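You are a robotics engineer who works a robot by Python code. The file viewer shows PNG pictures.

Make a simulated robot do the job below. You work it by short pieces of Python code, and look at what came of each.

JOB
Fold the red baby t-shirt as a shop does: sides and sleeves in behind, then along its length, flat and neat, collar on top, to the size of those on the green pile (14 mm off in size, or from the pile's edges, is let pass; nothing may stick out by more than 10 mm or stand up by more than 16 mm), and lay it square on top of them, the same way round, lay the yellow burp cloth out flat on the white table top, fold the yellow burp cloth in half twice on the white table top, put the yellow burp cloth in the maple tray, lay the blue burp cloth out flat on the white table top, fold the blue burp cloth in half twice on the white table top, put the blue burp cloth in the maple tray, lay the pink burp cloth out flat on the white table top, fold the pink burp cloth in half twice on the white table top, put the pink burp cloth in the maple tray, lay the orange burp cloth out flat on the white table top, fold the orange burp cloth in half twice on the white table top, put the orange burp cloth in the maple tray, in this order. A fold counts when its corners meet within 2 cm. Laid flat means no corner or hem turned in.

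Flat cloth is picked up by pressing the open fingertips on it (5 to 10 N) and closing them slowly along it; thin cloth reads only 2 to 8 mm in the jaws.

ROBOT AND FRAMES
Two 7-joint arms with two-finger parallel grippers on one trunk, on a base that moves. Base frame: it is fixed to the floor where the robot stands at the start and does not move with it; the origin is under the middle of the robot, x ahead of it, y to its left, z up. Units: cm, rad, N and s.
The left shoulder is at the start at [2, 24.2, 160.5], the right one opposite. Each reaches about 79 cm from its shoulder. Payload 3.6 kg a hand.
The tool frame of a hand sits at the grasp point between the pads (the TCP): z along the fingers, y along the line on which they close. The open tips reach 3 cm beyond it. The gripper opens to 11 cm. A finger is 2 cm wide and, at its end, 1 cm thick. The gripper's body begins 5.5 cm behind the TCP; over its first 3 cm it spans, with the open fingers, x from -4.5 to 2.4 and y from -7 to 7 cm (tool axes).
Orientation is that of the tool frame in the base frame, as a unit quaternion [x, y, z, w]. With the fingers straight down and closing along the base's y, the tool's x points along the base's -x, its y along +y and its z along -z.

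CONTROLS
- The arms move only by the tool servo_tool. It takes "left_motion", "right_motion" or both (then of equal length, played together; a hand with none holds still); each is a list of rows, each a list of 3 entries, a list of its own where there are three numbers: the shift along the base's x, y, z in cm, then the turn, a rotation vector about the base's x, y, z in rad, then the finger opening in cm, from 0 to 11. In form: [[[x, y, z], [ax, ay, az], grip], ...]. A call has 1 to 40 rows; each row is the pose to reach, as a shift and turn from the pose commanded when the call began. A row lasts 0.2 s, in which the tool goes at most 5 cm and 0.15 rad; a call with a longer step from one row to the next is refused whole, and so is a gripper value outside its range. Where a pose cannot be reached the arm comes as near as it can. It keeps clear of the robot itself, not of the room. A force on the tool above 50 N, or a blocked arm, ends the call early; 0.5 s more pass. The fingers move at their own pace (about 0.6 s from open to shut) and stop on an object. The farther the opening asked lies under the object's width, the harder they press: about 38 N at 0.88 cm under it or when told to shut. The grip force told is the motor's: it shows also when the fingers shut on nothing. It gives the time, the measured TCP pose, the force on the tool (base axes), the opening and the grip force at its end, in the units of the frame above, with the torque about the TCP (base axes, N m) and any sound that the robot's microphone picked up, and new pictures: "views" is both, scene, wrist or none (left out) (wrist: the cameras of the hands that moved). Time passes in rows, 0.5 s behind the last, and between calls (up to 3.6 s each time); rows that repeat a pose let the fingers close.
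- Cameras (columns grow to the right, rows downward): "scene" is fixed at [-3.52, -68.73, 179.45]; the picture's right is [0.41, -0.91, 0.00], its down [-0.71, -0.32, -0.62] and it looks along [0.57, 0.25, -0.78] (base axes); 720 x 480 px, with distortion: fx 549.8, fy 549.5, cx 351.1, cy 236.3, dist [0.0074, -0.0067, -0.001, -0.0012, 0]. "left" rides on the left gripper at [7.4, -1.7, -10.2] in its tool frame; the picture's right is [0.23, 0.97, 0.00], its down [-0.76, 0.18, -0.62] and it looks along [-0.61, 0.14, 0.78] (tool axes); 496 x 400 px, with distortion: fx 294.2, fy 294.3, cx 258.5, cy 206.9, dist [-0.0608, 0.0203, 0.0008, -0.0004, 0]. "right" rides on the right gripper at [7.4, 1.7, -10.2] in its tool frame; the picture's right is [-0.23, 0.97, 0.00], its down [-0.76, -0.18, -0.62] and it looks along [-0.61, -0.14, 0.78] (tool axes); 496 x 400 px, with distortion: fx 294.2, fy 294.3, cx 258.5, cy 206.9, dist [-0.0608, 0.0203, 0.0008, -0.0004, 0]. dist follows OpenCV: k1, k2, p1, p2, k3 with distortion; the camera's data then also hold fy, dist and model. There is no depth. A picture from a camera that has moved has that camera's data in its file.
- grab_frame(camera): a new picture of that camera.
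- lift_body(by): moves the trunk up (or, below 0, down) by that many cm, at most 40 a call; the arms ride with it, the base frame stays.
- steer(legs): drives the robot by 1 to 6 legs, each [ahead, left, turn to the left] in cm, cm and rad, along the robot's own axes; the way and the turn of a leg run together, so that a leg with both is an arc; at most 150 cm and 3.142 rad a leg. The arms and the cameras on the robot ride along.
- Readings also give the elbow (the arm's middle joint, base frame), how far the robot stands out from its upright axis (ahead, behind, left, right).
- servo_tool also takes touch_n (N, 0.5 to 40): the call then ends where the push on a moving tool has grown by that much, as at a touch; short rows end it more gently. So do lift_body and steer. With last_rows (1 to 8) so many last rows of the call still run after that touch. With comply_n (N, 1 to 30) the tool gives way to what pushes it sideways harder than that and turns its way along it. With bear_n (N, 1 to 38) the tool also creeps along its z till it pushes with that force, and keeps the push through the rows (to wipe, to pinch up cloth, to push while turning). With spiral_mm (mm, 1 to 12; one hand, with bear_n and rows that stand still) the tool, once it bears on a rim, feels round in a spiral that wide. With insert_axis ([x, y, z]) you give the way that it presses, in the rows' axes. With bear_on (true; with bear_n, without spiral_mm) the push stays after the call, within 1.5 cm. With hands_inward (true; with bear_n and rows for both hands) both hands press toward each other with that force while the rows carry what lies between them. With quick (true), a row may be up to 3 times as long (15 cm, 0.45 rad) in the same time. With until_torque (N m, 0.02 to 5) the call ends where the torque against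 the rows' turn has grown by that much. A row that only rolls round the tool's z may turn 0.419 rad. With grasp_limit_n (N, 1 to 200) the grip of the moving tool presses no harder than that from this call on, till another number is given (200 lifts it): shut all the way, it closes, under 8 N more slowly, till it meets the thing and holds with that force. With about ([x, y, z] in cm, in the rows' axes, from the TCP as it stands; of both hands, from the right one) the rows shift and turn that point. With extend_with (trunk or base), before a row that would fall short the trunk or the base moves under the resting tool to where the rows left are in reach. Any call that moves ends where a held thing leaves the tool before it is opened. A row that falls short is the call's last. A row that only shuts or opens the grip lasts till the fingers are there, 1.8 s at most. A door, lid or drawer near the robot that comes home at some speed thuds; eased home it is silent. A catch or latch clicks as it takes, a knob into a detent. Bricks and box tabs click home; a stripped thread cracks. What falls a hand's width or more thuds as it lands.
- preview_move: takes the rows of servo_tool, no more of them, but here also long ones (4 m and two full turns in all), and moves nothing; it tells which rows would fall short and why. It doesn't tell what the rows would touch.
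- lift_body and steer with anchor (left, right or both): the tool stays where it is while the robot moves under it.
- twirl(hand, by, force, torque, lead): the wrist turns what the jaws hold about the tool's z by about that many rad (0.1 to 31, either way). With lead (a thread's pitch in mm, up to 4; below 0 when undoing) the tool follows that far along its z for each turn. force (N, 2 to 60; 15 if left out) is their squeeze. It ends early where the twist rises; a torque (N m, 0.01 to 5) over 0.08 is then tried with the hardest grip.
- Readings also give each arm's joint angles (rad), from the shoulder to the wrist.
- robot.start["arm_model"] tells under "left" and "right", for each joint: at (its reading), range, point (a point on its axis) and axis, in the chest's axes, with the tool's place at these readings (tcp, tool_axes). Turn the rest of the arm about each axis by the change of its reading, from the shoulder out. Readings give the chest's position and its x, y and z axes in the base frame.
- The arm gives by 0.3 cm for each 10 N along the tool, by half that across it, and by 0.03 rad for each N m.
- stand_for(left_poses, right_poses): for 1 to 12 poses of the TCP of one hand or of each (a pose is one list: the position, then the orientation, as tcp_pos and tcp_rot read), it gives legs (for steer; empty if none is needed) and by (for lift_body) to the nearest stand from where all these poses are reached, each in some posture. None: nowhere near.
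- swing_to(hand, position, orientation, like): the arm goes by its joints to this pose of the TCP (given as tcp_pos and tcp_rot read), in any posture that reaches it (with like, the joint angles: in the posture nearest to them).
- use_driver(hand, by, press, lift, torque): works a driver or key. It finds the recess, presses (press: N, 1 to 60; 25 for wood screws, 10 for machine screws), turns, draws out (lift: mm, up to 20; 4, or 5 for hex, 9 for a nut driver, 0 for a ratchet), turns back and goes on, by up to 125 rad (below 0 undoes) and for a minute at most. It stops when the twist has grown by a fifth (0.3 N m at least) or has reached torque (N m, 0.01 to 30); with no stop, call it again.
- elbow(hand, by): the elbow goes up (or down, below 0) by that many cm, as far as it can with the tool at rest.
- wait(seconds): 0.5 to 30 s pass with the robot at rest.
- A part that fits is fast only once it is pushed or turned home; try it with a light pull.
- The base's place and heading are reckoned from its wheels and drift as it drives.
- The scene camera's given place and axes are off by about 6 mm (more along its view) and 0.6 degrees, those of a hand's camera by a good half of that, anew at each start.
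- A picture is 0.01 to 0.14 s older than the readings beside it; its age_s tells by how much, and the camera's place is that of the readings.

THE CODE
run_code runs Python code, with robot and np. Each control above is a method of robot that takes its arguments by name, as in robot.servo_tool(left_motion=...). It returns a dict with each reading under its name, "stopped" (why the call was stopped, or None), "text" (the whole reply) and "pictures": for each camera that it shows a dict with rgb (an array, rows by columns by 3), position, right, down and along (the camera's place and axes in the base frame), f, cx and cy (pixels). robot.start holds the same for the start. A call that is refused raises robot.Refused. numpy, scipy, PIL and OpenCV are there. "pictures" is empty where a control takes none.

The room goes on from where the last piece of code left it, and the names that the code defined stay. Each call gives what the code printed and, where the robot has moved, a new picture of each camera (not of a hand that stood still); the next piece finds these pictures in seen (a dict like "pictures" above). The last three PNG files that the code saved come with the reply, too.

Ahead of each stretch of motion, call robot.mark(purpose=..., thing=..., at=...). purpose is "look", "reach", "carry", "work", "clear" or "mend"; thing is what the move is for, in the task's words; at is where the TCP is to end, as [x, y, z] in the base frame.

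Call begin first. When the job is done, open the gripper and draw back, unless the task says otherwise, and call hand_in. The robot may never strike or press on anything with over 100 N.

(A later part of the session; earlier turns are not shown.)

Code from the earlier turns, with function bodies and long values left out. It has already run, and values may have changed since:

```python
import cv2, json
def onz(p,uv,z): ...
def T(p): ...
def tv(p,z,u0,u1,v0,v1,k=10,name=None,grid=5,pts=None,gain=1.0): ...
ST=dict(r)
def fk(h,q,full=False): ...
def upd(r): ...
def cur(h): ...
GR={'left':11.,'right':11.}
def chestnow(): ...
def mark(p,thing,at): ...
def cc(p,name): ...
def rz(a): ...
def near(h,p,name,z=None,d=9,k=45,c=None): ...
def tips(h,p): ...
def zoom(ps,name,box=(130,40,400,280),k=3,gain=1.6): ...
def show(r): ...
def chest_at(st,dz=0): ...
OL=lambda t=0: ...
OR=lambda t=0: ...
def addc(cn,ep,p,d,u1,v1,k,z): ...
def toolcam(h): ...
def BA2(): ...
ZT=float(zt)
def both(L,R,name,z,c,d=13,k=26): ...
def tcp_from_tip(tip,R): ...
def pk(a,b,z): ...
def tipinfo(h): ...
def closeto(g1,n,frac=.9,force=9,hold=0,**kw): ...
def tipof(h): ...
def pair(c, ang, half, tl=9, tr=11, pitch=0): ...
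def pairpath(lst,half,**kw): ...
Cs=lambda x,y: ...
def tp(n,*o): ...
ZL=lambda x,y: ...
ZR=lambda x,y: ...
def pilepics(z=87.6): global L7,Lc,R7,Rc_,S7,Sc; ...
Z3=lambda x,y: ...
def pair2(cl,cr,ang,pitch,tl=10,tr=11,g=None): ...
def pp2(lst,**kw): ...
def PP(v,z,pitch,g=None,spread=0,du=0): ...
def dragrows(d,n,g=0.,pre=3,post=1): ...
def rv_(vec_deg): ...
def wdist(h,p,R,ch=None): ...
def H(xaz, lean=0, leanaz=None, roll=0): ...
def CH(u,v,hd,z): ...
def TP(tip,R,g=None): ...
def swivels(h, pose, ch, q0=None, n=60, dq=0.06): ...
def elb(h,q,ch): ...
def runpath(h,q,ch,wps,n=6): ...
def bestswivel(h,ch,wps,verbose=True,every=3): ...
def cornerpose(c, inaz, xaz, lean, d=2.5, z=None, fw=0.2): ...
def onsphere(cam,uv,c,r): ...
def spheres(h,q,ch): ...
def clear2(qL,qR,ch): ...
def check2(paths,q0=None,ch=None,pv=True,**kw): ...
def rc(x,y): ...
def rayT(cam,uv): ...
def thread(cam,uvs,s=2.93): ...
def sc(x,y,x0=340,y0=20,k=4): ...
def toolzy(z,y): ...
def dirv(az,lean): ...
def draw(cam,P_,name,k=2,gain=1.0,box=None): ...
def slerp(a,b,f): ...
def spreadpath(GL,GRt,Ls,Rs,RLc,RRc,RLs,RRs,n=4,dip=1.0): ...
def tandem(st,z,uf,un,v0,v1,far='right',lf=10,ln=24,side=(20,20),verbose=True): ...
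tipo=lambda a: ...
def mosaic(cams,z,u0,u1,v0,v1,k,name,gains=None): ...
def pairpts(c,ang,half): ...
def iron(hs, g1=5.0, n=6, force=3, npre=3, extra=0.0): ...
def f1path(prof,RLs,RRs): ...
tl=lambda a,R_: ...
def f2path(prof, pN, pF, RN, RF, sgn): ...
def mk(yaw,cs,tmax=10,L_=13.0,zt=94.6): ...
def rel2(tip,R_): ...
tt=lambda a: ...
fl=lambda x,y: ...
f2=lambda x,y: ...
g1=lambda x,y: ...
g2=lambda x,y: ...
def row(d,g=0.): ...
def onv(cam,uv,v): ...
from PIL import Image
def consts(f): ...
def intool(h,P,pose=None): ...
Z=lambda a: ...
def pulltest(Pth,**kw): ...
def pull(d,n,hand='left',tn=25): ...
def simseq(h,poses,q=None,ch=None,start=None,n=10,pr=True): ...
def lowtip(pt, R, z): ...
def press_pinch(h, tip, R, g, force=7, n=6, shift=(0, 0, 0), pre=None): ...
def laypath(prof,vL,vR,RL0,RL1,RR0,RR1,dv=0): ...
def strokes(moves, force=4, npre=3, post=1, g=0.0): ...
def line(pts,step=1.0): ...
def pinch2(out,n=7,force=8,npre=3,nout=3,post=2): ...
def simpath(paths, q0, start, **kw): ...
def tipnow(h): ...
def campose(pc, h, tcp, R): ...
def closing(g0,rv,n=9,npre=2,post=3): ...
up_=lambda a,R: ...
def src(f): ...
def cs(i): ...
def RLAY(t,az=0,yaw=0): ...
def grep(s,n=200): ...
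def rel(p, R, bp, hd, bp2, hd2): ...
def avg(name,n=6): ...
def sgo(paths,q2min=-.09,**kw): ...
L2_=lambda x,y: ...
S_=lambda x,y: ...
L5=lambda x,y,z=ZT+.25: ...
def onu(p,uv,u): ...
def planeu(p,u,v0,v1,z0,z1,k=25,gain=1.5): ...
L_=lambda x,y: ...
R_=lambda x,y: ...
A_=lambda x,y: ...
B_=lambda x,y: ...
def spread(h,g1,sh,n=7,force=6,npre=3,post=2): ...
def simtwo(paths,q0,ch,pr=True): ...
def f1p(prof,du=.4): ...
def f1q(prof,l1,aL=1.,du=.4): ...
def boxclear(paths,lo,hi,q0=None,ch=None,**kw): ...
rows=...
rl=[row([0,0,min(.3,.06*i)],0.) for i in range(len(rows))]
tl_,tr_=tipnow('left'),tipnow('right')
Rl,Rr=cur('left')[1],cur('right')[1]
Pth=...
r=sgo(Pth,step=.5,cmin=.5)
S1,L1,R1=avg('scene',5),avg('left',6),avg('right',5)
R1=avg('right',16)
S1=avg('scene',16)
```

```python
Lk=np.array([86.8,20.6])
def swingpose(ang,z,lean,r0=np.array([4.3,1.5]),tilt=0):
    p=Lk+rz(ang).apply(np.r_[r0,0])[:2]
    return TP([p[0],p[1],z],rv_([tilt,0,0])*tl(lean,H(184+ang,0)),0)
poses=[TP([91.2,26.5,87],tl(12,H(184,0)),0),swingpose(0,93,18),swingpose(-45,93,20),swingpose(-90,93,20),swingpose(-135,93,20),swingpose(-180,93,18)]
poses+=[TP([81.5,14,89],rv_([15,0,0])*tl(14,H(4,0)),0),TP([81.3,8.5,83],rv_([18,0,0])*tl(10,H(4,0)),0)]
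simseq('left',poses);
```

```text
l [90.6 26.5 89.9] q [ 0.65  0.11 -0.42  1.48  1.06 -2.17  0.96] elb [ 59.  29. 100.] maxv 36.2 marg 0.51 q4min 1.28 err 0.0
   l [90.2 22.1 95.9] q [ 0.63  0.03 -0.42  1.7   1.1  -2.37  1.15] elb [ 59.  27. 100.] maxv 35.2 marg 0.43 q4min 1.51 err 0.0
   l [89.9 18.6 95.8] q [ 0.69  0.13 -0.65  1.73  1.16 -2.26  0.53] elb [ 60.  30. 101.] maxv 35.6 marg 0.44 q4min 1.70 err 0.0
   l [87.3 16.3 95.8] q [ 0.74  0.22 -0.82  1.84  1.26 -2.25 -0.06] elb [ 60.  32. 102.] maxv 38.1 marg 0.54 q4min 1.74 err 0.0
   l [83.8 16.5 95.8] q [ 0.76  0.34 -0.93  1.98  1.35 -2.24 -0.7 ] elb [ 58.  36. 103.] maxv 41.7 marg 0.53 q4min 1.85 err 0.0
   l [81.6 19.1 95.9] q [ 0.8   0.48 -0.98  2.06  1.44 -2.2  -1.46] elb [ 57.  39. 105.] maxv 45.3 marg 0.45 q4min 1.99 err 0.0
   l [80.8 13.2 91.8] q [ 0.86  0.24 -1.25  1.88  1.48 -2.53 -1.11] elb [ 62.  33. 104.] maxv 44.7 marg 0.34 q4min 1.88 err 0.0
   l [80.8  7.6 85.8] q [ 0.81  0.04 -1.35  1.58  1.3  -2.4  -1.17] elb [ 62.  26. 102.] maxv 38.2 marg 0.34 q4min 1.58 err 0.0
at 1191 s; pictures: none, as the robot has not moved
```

```python
tr_=tipnow('right');Rr=cur('right')[1];RW=H(-62,-20)
Pth={'right':[TP(tr_+[-.2,.2,-.9],Rr,0),TP(tr_+[-.25,.2,-.9],Rr,1.0),TP(tr_+[-.3,.2,-.5],Rr,2.0),TP(tr_+[-.3,-.3,2.6],Rr,2.4),TP([81,11,87.5],slerp(Rr,RW,.4),5),TP([94,5,87],RW,10)]}
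st=[.5,.5,.5,1.5,3.5,4]
check2(Pth,pv=False,step=st)
mark('clear','pink burp cloth',Pth['right'][-1][0])
r=sgo(Pth,step=st,cmin=.5)
S1,R1=avg('scene',8),avg('right',12);zoom([R1],'a.png',box=(120,20,440,240),k=5,gain=1.6)
mosaic([cc(S1,'scene'),cc(R1,'right')],ZT+1.2,72,102,2,34,28,'m.png',gains=[1.3,1.3])
```

```text
right q_end [ 1.28  0.45 -1.55  1.34  1.93 -1.34 -0.56] elb [ 85.3 -26.9 114.6] | arm max v 22.1, elbow min z 111.2, q2min -0.04 q4min 1.34 q6 -1.40..-1.29 err 0.0
  clearance 2.2 (24, 13) row 5
t=1195.5 stopped: None
  > stops so far: 4, the hardest at 51 N
  left [90.94 28.27 85.  ] z [ 0.14 -0.06 -0.99] F [-0.6 -0.2  0.1] op 0.3 38.6 elb [ 59.61  30.18 101.33] q [ 0.68  0.13 -0.42  1.26  1.04 -1.98  0.8 ]
  right [94.48  4.32 89.9 ] z [-0.16  0.3  -0.94] F [ 0.18  0.26 -0.6 ] op 9.96 0.0 elb [ 85.28 -26.82 114.74] q [ 1.28  0.45 -1.54  1.34  1.93 -1.34 -0.56]
at 1196 s; pictures: scene, right, a.png, m.png
```

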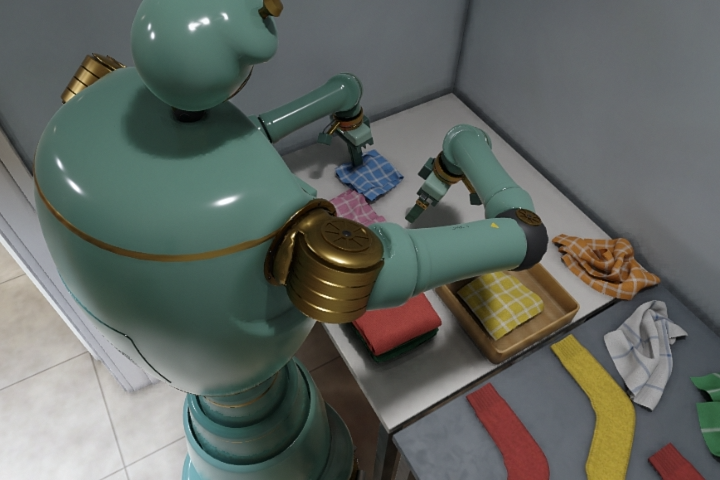

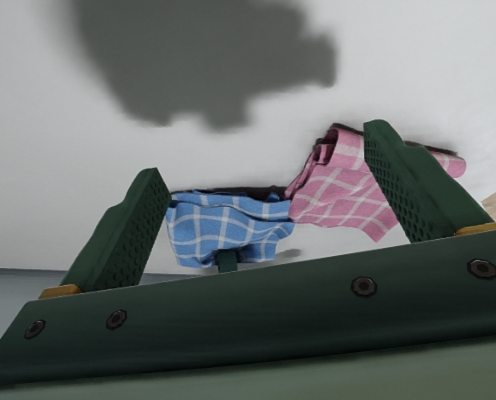

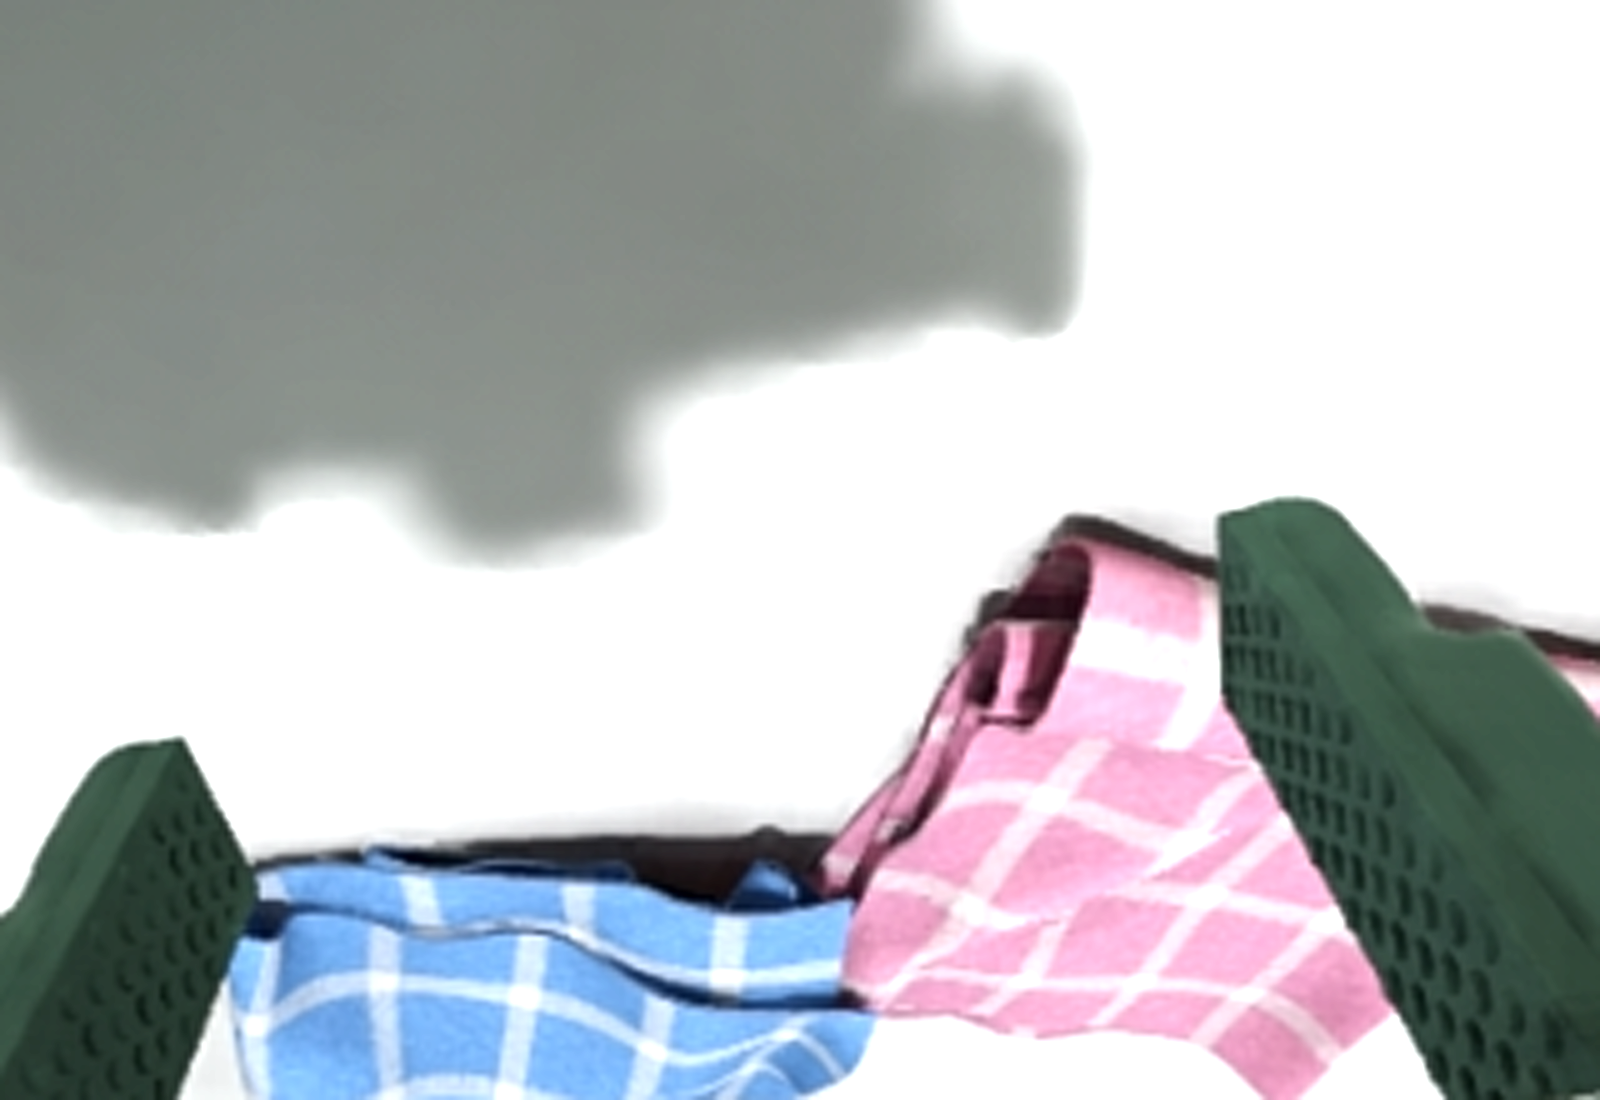

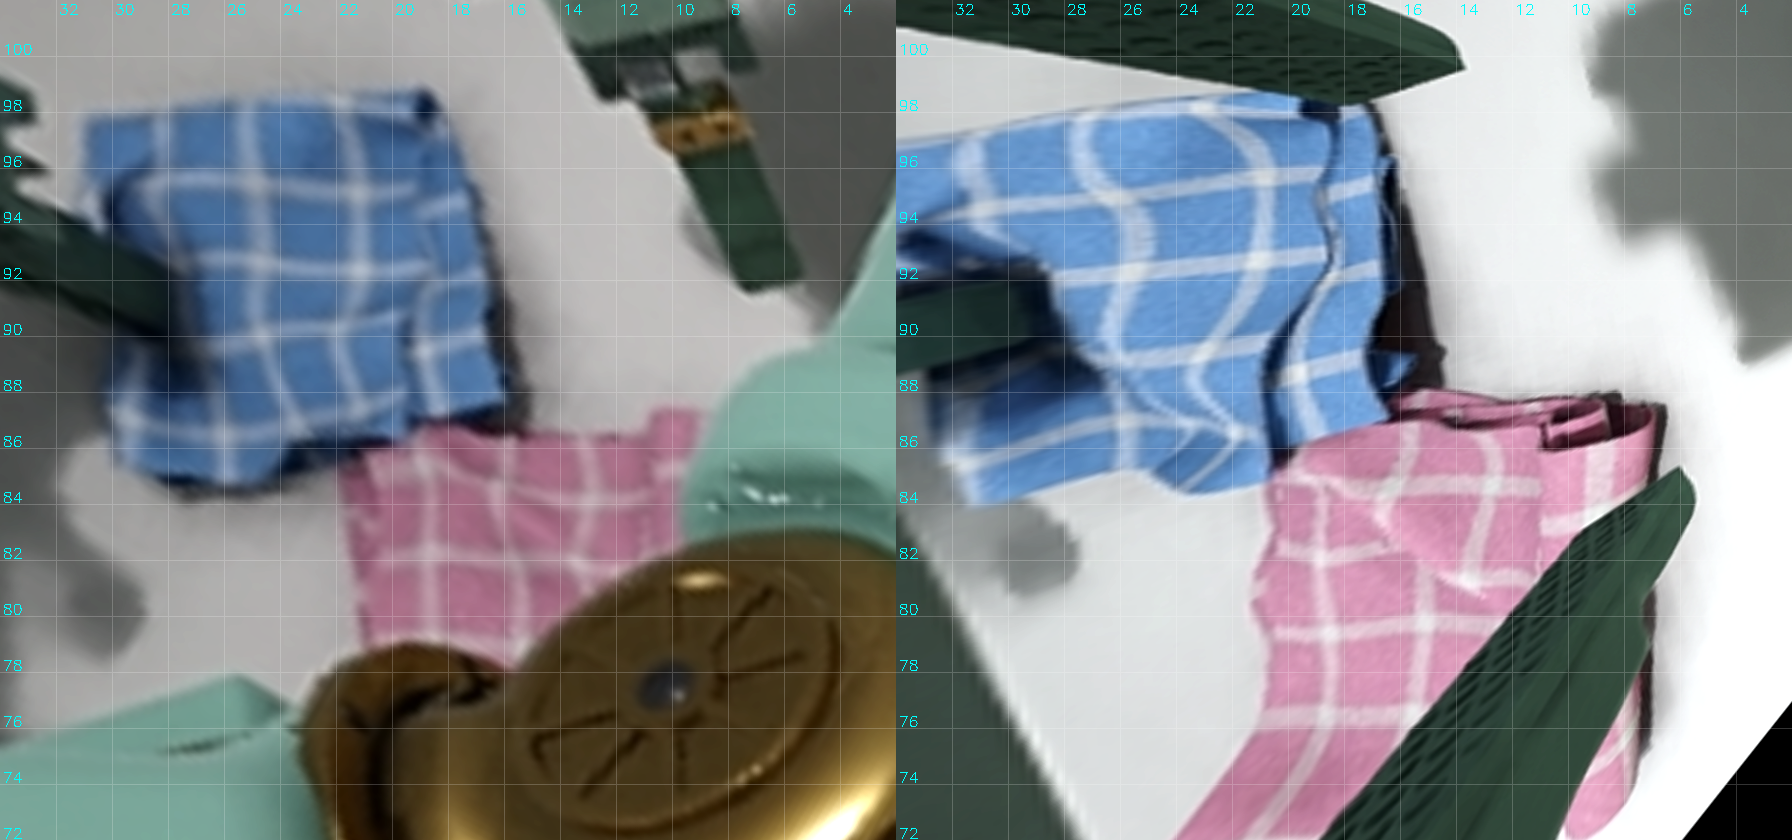

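```python
tl_=tipnow('left');print(tl_)
Pth={'left':[TP([91.9,27.2,85.5],tl(10,H(184,0)),0),TP([92.4,25,89.5],tl(14,H(184,0)),0),TP([92.6,22.6,92.6],tl(17,H(184,0)),0)]}
check2(Pth,pv=False,step=2)
mark('carry','blue burp cloth',Pth['left'][-1][0])
r=sgo(Pth,step=2,cmin=.5)
S1,L1,R1=avg('scene',10),avg('left',10),avg('right',12);zoom([R1],'a.png',box=(150,110,420,270),k=6,gain=1.7);zoom([L1],'b.png',box=(60,0,380,240),k=5,gain=2.0);zoom([S1],'c.png',box=(315,130,415,230),k=11,gain=1.8)
```

```text
[91.35 28.09 82.03]
  left q_end [ 0.68  0.02 -0.42  1.6   1.08 -2.32  1.1 ] elb [ 60.6  27.1 100.9] | arm max v 36.2, elbow min z 100.9, q2min 0.02 q4min 1.28 q6 -2.32..-2.00 err 0.0
  clearance 9.7 (13, 13) row 8
t=1198.0 stopped: None
  > stops so far: 4, the hardest at 51 N
  left [91.63 22.78 95.32] z [ 0.3   0.   -0.96] F [-0.12  0.16 -0.1 ] op 0.3 38.2 elb [ 60.38  26.93 100.91] q [ 0.68  0.02 -0.42  1.6   1.07 -2.3   1.09]
  right [94.44  4.34 89.9 ] z [-0.16  0.3  -0.94] F [-0.32  0.26  0.6 ] op 9.96 0.1 elb [ 85.28 -26.82 114.74] q [ 1.28  0.45 -1.55  1.34  1.93 -1.34 -0.55]
at 1198 s; pictures: scene, left, a.png, b.png, c.png
```

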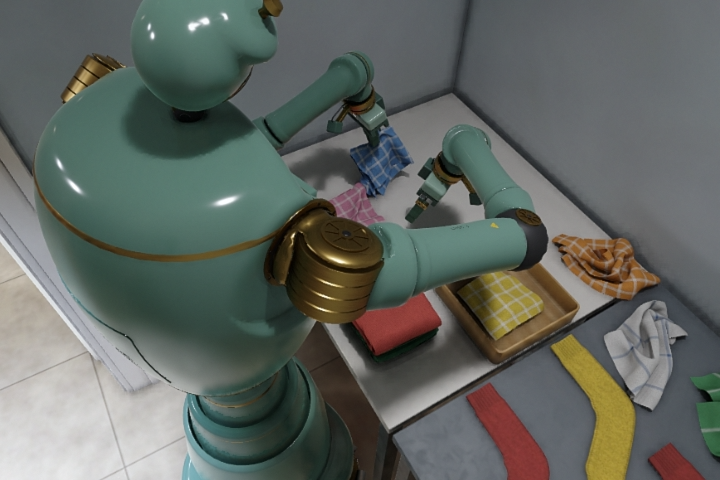

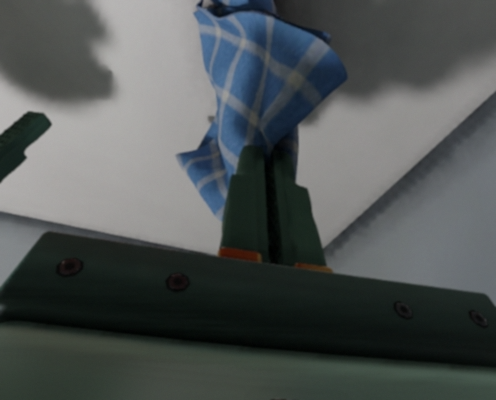

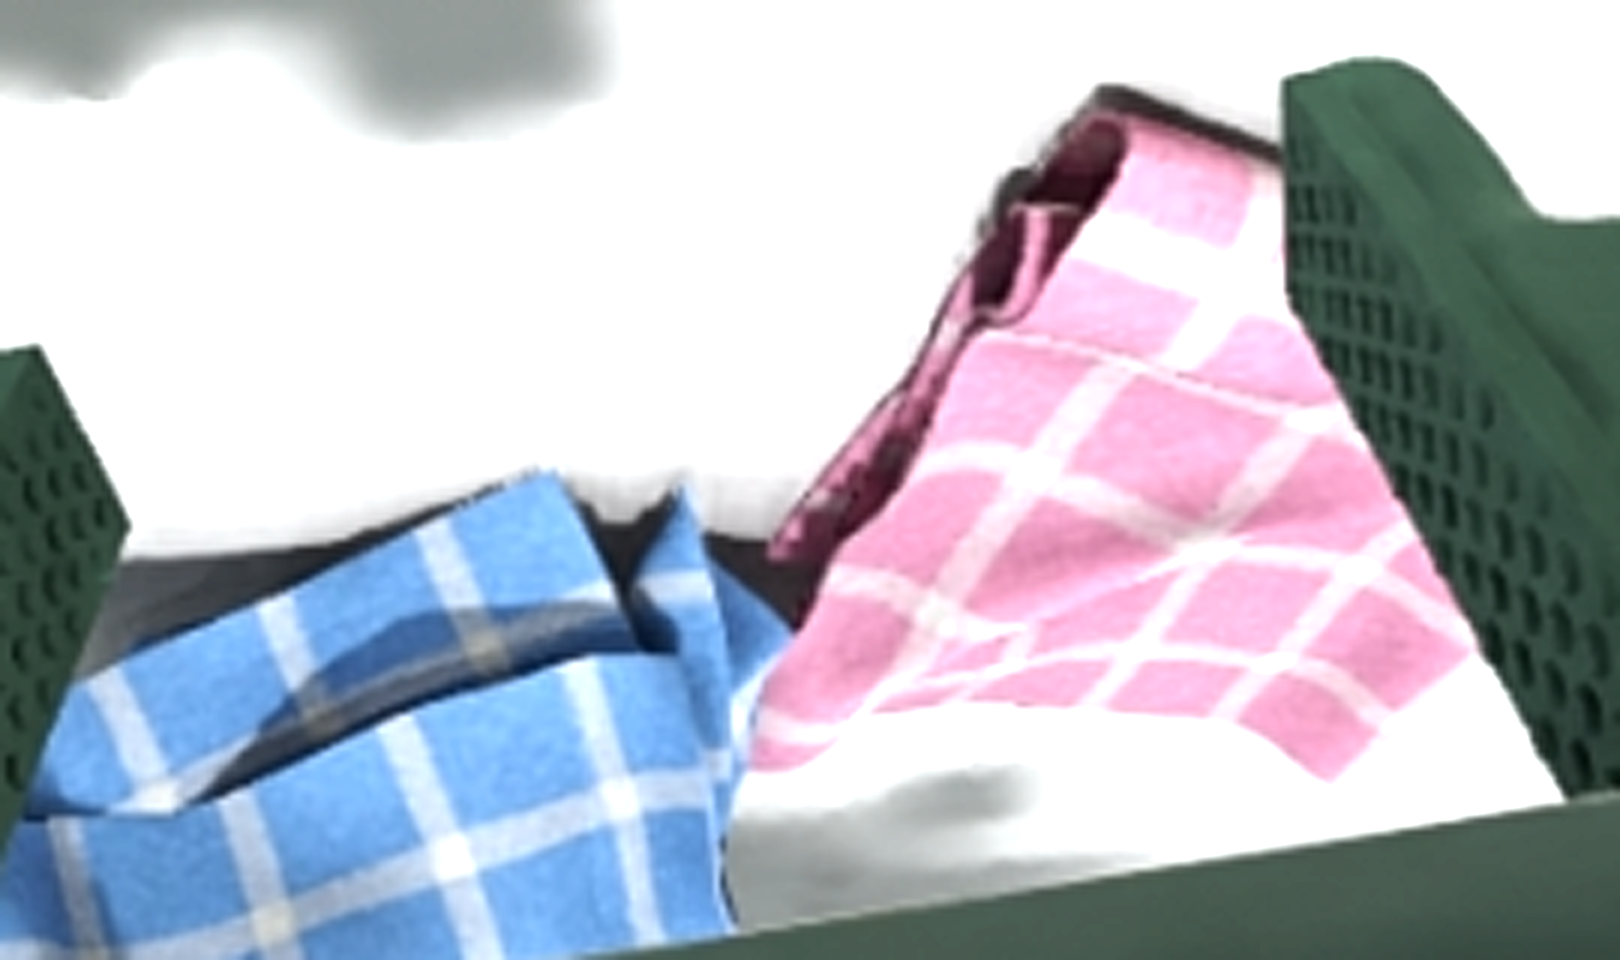

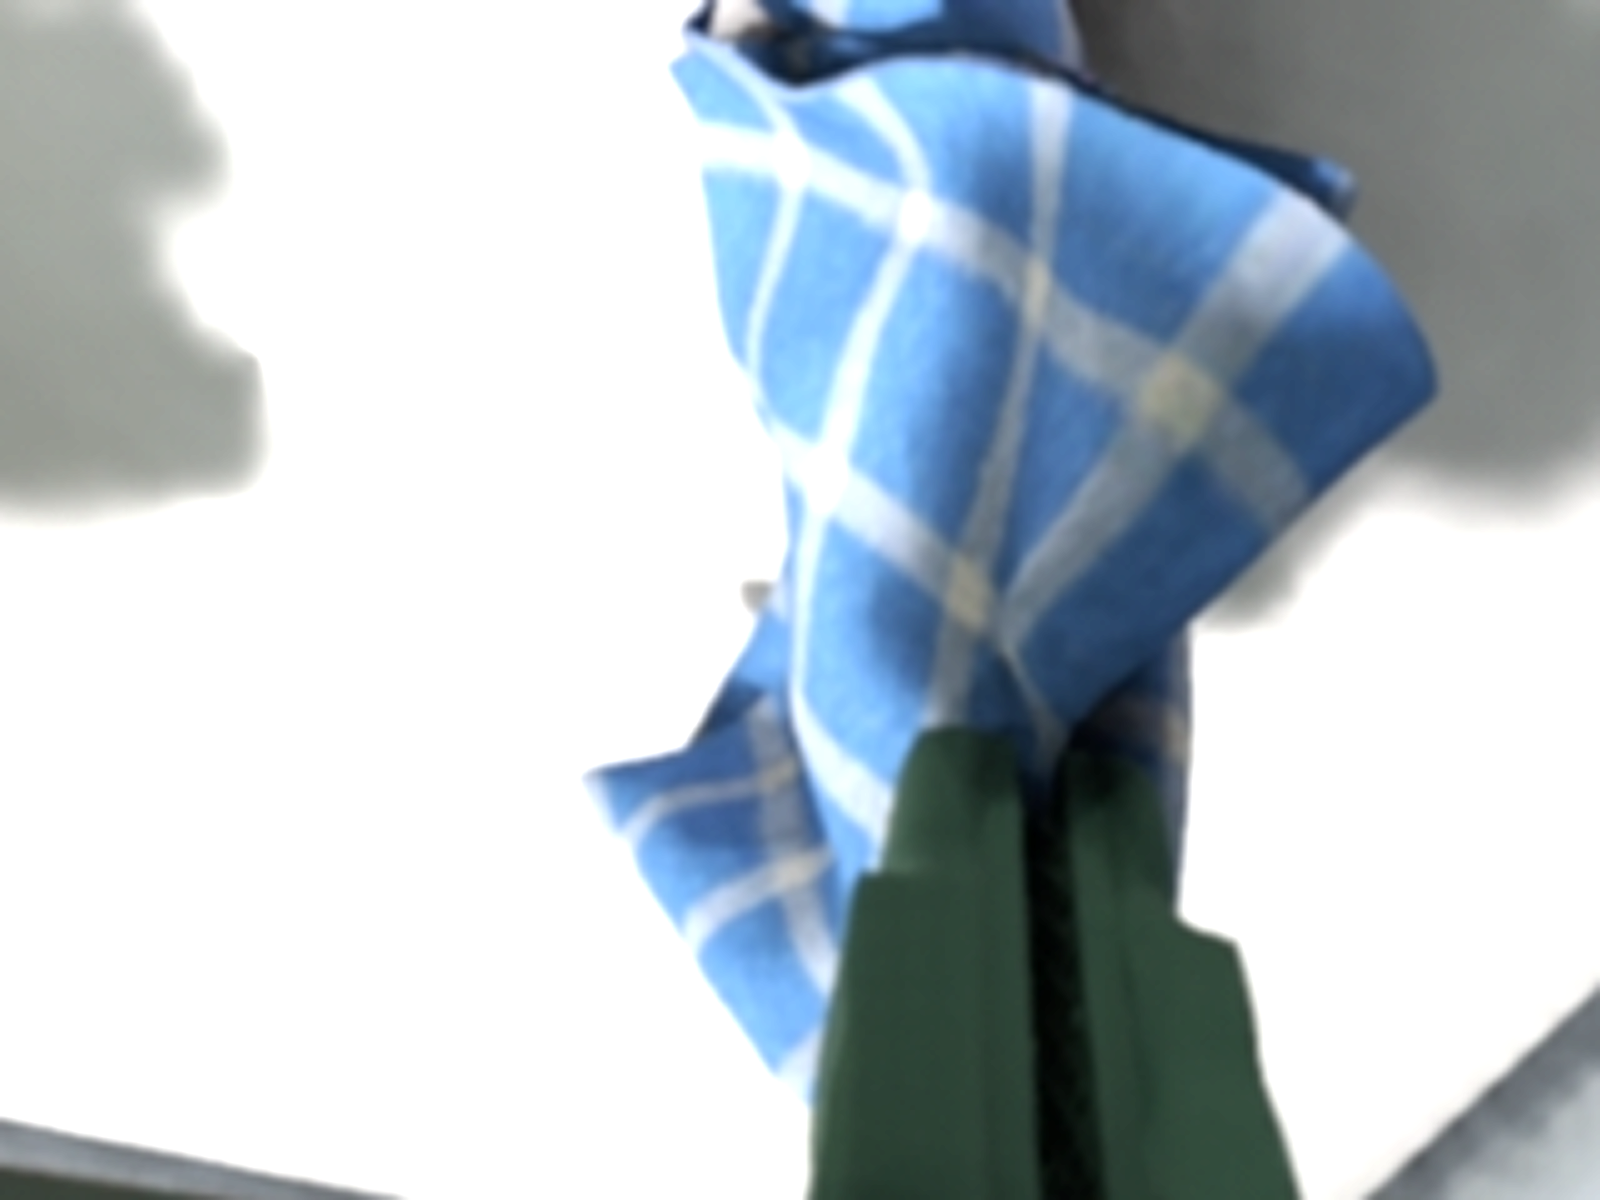

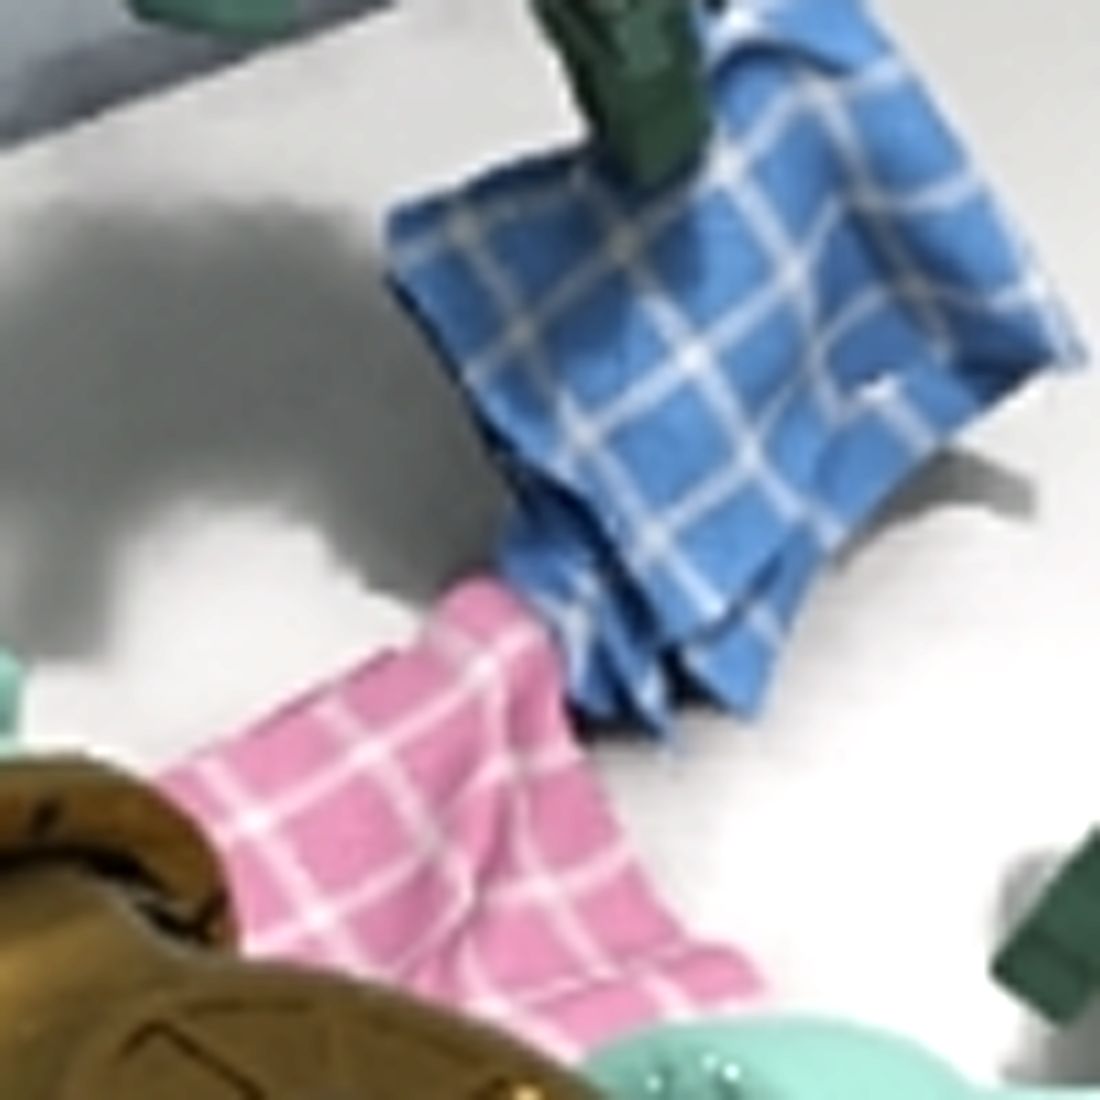

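```python
ps,pl,pr=cc(S1,'scene'),cc(L1,'left'),cc(R1,'right')
sR=lambda x,y:(150+x/6,110+y/6);sS=lambda x,y:(315+x/11,130+y/11)
tp('link',(pr,sR(750,772)),(ps,sS(488,578)))
tp('pink last X',(pr,sR(880,712)),(ps,sS(487,665)))
tp('blue 2nd corner',(pr,sR(548,470)),(ps,sS(753,716)))
tp('blue top corner',(pr,sR(680,655)),(ps,sS(665,648)))
tp('blue 3rd corner',(pr,sR(684,484)),(ps,sS(668,742)))
for z in(80.2,80.6,81): print(z,'pink low edge end',T(onz(pr,sR(772,560),z)).round(1))
R2=avg('right',24);zoom([R2],'a.png',box=(235,175,320,270),k=13,gain=1.35);zoom([avg('scene',24)],'b.png',box=(345,165,395,205),k=26,gain=1.5)
```

```text
link [87.35 20.96 83.06] [0.11, 0.11]
pink last X [85.9  18.59 83.1 ] [0.01, 0.01]
blue 2nd corner [91.82 16.86 80.  ] [0.08, 0.08]
blue top corner [89.69 17.35 82.92] [0.12, 0.12]
blue 3rd corner [89.61 16.9  80.12] [0.05, 0.05]
80.2 pink low edge end [87.5 18.7 80.2]
80.6 pink low edge end [87.7 18.1 80.6]
81 pink low edge end [88.  17.5 81. ]
at 1198 s; pictures: a.png, b.png
```

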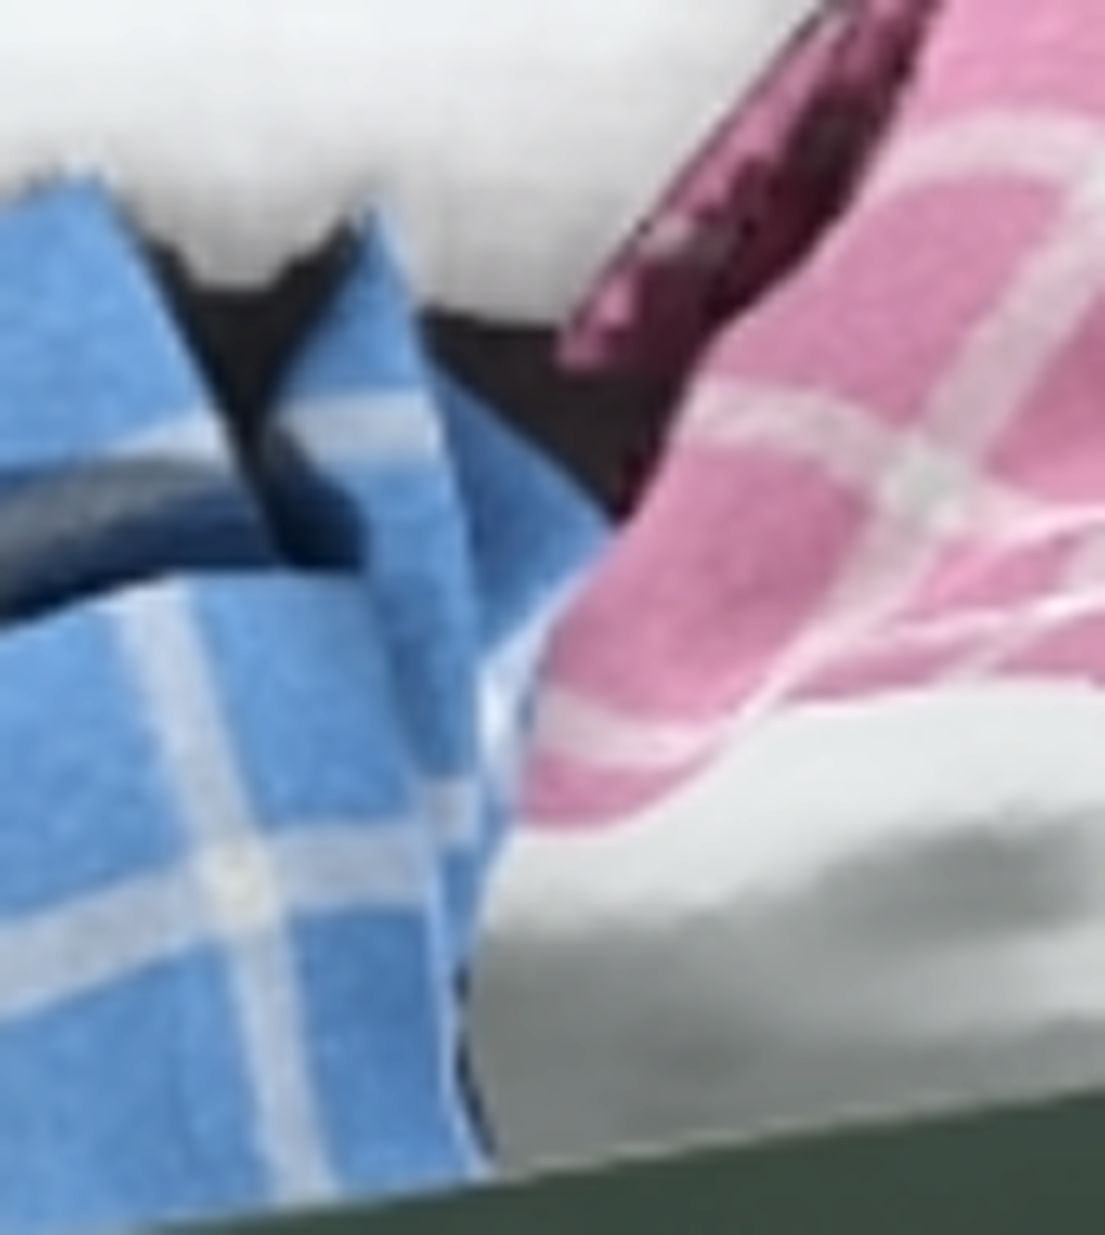

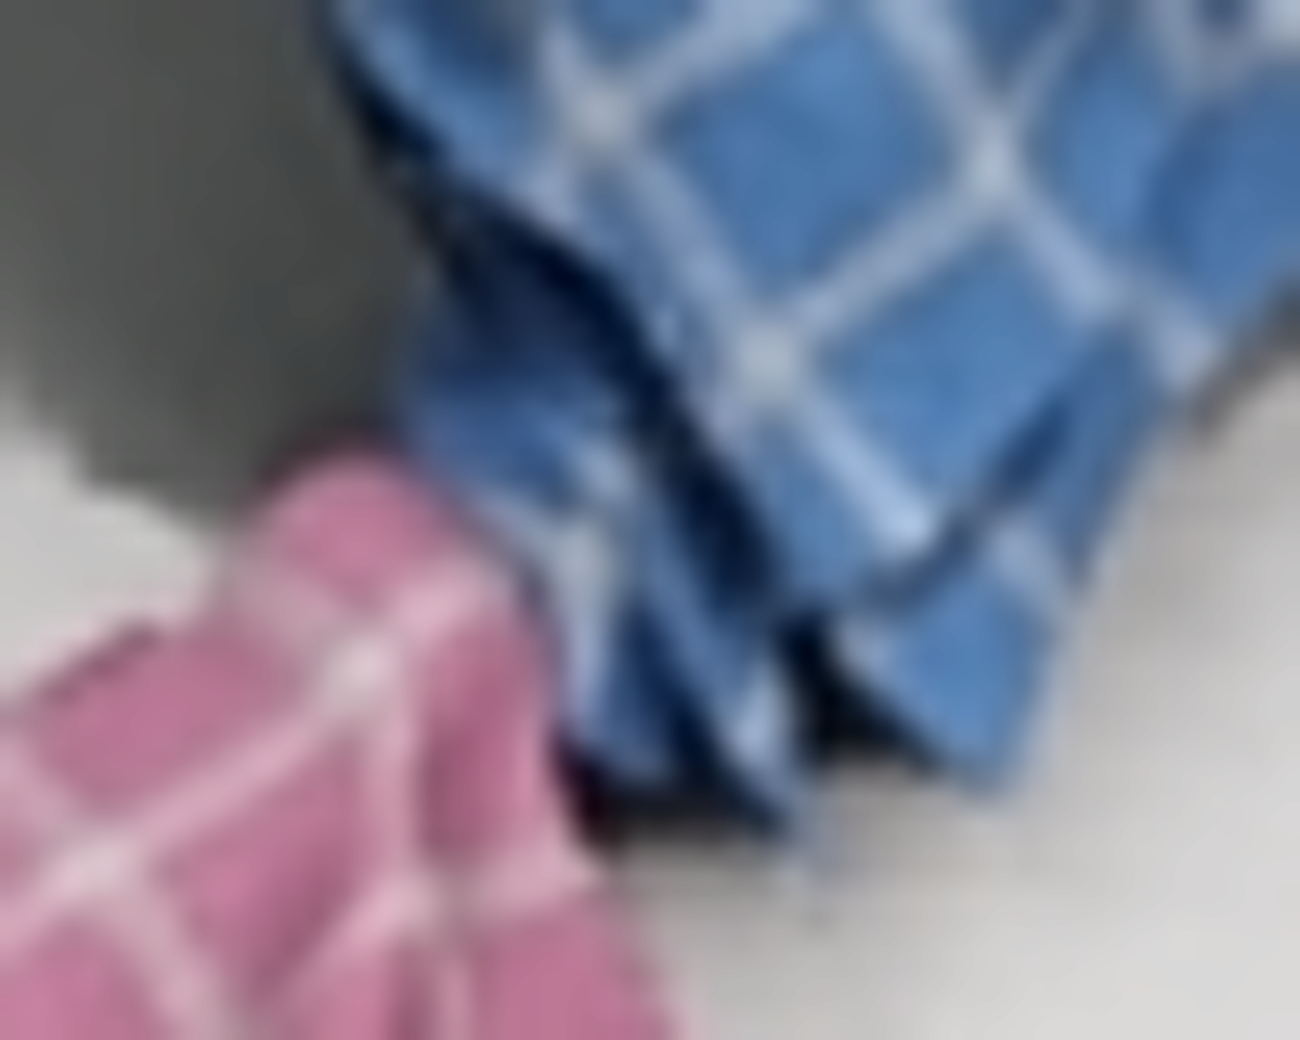

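```python
R2=avg('right',40)
def gam(p,name,box,k,g=.45,gain=1.0):
    im=p['rgb'][box[1]:box[3],box[0]:box[2]].astype(np.float32)/255
    im=np.clip((im*gain)**g,0,1);im=cv2.resize(im,None,fx=k,fy=k,interpolation=cv2.INTER_CUBIC);Image.fromarray((np.clip(im,0,1)*255).astype(np.uint8)).save(name)
gam(R2,'a.png',(262,115,352,240),11,g=.55,gain=1.2)
p2=cc(R2,'right');p2=dict(p2);p2['rgb']=(np.clip((R2['rgb']/255.*1.2)**.55,0,1)*255).astype(np.uint8)
tv(p2,ZT+.4,82,92,4,24,70,'b.png',grid=1);
```

```text
at 1198 s; pictures: a.png, b.png
```

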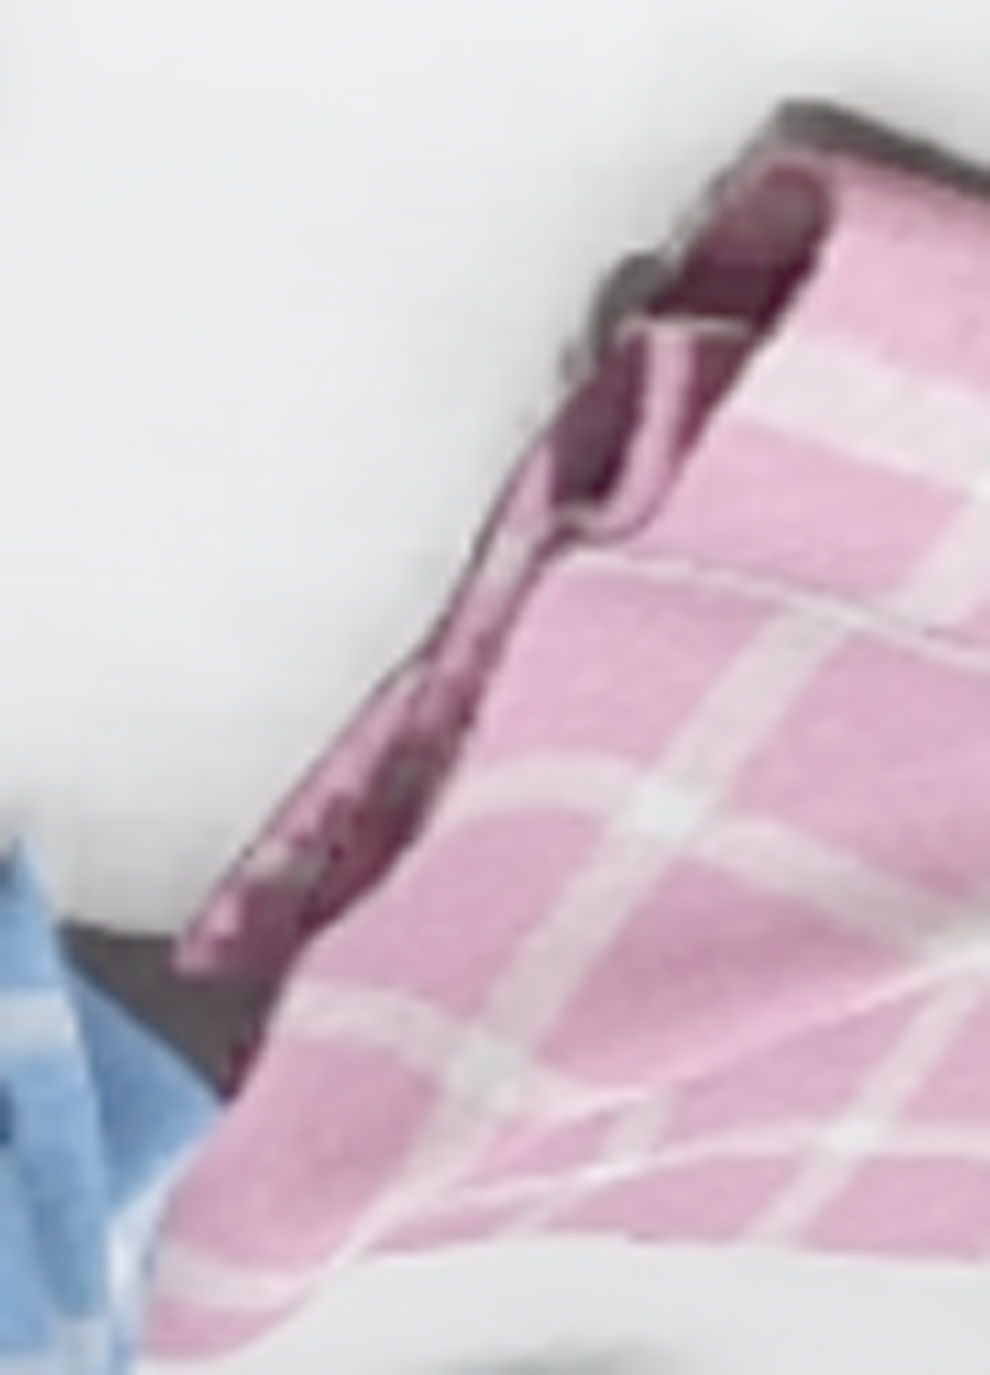

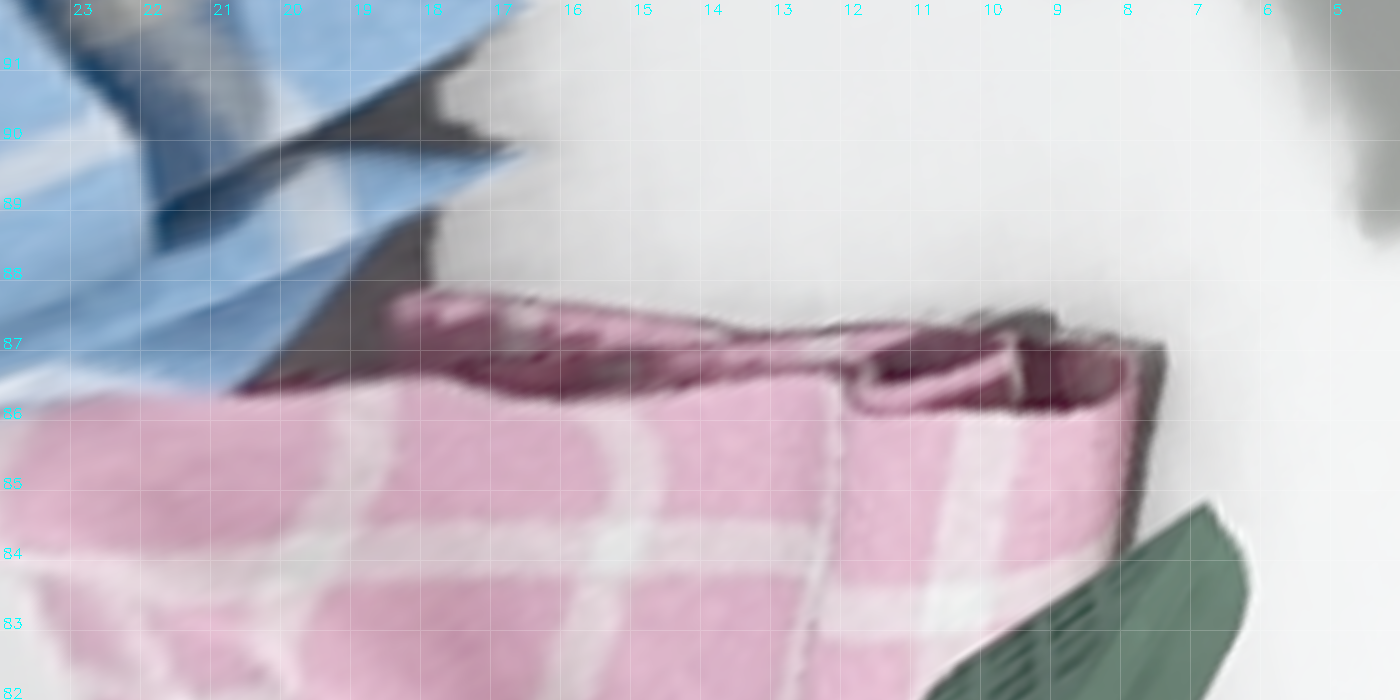

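```python
def BL(p,xaz,lean): return TP(p,tl(lean,H(xaz,0)),0)
poses=[BL([92.2,23.3,93.8],190,18),BL([90,25,94],222,20),BL([87.3,25.7,94],252,22),BL([85.3,25.8,93.3],270,24),BL([83.2,26.1,90.5],272,26),BL([81,26.5,86.8],272,28),BL([79.4,26.9,83.3],272,28),BL([78.5,27.1,81.6],272,28)]
ch=chestnow();fam=swivels('left',cur('left'),ch,ST['left_joint angles'],dq=.08)
for q in fam:
    e=ch[0]+ch[1]@fk('left',q,True)[2][3]
    if -.02<q[1]<.4 and q[0]<1.2:
        Q=np.array(simseq('left',poses,q=q,pr=False));print(q.round(2),e.round(1),'q2',Q[:,1].round(2),'q6',Q[:,5].min().round(2),'q7',Q[:,6].max().round(2))
simseq('left',poses);
```

```text
[ 0.99  0.39 -1.    1.61  1.39 -1.92  1.32] [ 62.1  38.2 108.1] q2 [0.42 0.5  0.56 0.6  0.65 0.71 0.73 0.75] q6 -1.98 q7 2.87
[ 0.93  0.35 -0.9   1.61  1.35 -2.    1.3 ] [ 61.7  36.8 106.5] q2 [0.37 0.44 0.49 0.51 0.56 0.62 0.65 0.66] q6 -2.09 q7 2.82
[ 0.86  0.3  -0.8   1.61  1.31 -2.08  1.28] [ 61.3  35.3 105. ] q2 [0.31 0.36 0.38 0.39 0.44 0.5  0.54 0.55] q6 -2.21 q7 2.76
[ 0.81  0.24 -0.7   1.61  1.26 -2.15  1.24] [ 61.   33.4 103.6] q2 [0.25 0.26 0.25 0.23 0.29 0.36 0.41 0.43] q6 -2.33 q7 2.65
[ 0.76  0.17 -0.6   1.61  1.21 -2.21  1.2 ] [ 60.7  31.4 102.4] q2 [0.17 0.15 0.08 0.04 0.12 0.21 0.27 0.29] q6 -2.44 q7 2.5
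[ 0.71  0.1  -0.51  1.61  1.15 -2.27  1.15] [ 60.5  29.3 101.4] q2 [ 0.09  0.03 -0.08 -0.14 -0.04  0.06  0.12  0.15] q6 -2.48 q7 2.31
[ 0.67  0.03 -0.42  1.61  1.07 -2.31  1.09] [ 60.4  27.1 100.7] q2 [ 0.   -0.09 -0.21 -0.27 -0.18 -0.08 -0.01  0.02] q6 -2.47 q7 2.14
   l [91.3 23.3 96.7] q [ 0.66  0.   -0.37  1.65  1.09 -2.38  1.2 ] elb [ 60.  26. 101.] maxv 33.0 marg 0.40 q4min 1.61 err 0.0
   l [89.  25.  96.8] q [ 0.55 -0.09 -0.21  1.79  0.99 -2.45  1.62] elb [58. 23. 99.] maxv 32.8 marg 0.31 q4min 1.67 err 0.0
   l [86.2 25.7 96.8] q [ 0.44 -0.21 -0.07  1.93  0.85 -2.47  1.97] elb [56. 19. 98.] maxv 32.7 marg 0.19 q4min 1.80 err 0.0
   l [84.1 25.8 96. ] q [ 0.35 -0.27 -0.02  2.02  0.75 -2.4   2.14] elb [54. 17. 97.] maxv 31.8 marg 0.13 q4min 1.94 err 0.0
   l [81.9 26.1 93.2] q [ 0.22 -0.18 -0.06  2.08  0.73 -2.23  2.11] elb [50. 18. 95.] maxv 31.1 marg 0.14 q4min 2.03 err 0.0
   l [79.6 26.5 89.4] q [ 0.09 -0.08 -0.09  2.1   0.68 -1.98  2.04] elb [45. 20. 94.] maxv 31.5 marg 0.23 q4min 2.08 err 0.0
   l [78.  26.9 85.9] q [ 0.   -0.01 -0.1   2.06  0.64 -1.81  1.98] elb [42. 21. 94.] maxv 31.9 marg 0.33 q4min 2.06 err 0.0
   l [77.1 27.1 84.2] q [-0.04  0.02 -0.1   2.05  0.62 -1.72  1.95] elb [41. 22. 94.] maxv 32.1 marg 0.39 q4min 2.05 err 0.0
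at 1198 s; pictures: none, as the robot has not moved
```

```python
mark('carry','blue burp cloth',poses[-1][0])
r=upd(robot.elbow(hand='left',by=1.6));print(T(r['left_elbow']).round(1),r['left_joint angles'])
Pth={'left':poses[:3]+[BL([85.8,25.8,93.8],270,23)]}
check2(Pth,pv=False,step=2,astep=.12)
r=sgo(Pth,step=2,astep=.12,cmin=.5)
S1,L1,R1=avg('scene',10),avg('left',10),avg('right',12);gam(R1,'a.png',(180,100,420,270),6,g=.7,gain=1.2);gam(L1,'b.png',(60,0,460,260),4,g=.7,gain=1.6);zoom([S1],'c.png',box=(305,125,405,225),k=11,gain=1.8)
```

```text
[ 60.6  30.8 102.3] [0.745, 0.152, -0.583, 1.604, 1.187, -2.224, 1.19]
  left q_end [ 0.41 -0.03 -0.2   2.    1.04 -2.47  2.48] elb [54.1 24.2 96.7] | arm max v 36.9, elbow min z 96.7, q2min -0.03 q4min 1.63 q6 -2.47..-2.26 err 0.0
  clearance 10.3 (13, 13) row 0
t=1203.2 stopped: None
  > stops so far: 4, the hardest at 51 N
  left [84.41 25.74 96.9 ] z [ 0.4   0.   -0.92] F [-0.64 -0.48 -0.5 ] op 0.3 37.6 elb [53.83 24.1  96.9 ] q [ 0.41 -0.02 -0.2   2.    1.03 -2.46  2.48]
  right [94.42  4.34 89.89] z [-0.16  0.3  -0.94] F [ 0.35  1.38 -0.2 ] op 9.96 0.1 elb [ 85.28 -26.82 114.74] q [ 1.28  0.45 -1.55  1.34  1.93 -1.34 -0.55]
at 1204 s; pictures: scene, left, a.png, b.png, c.png
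```

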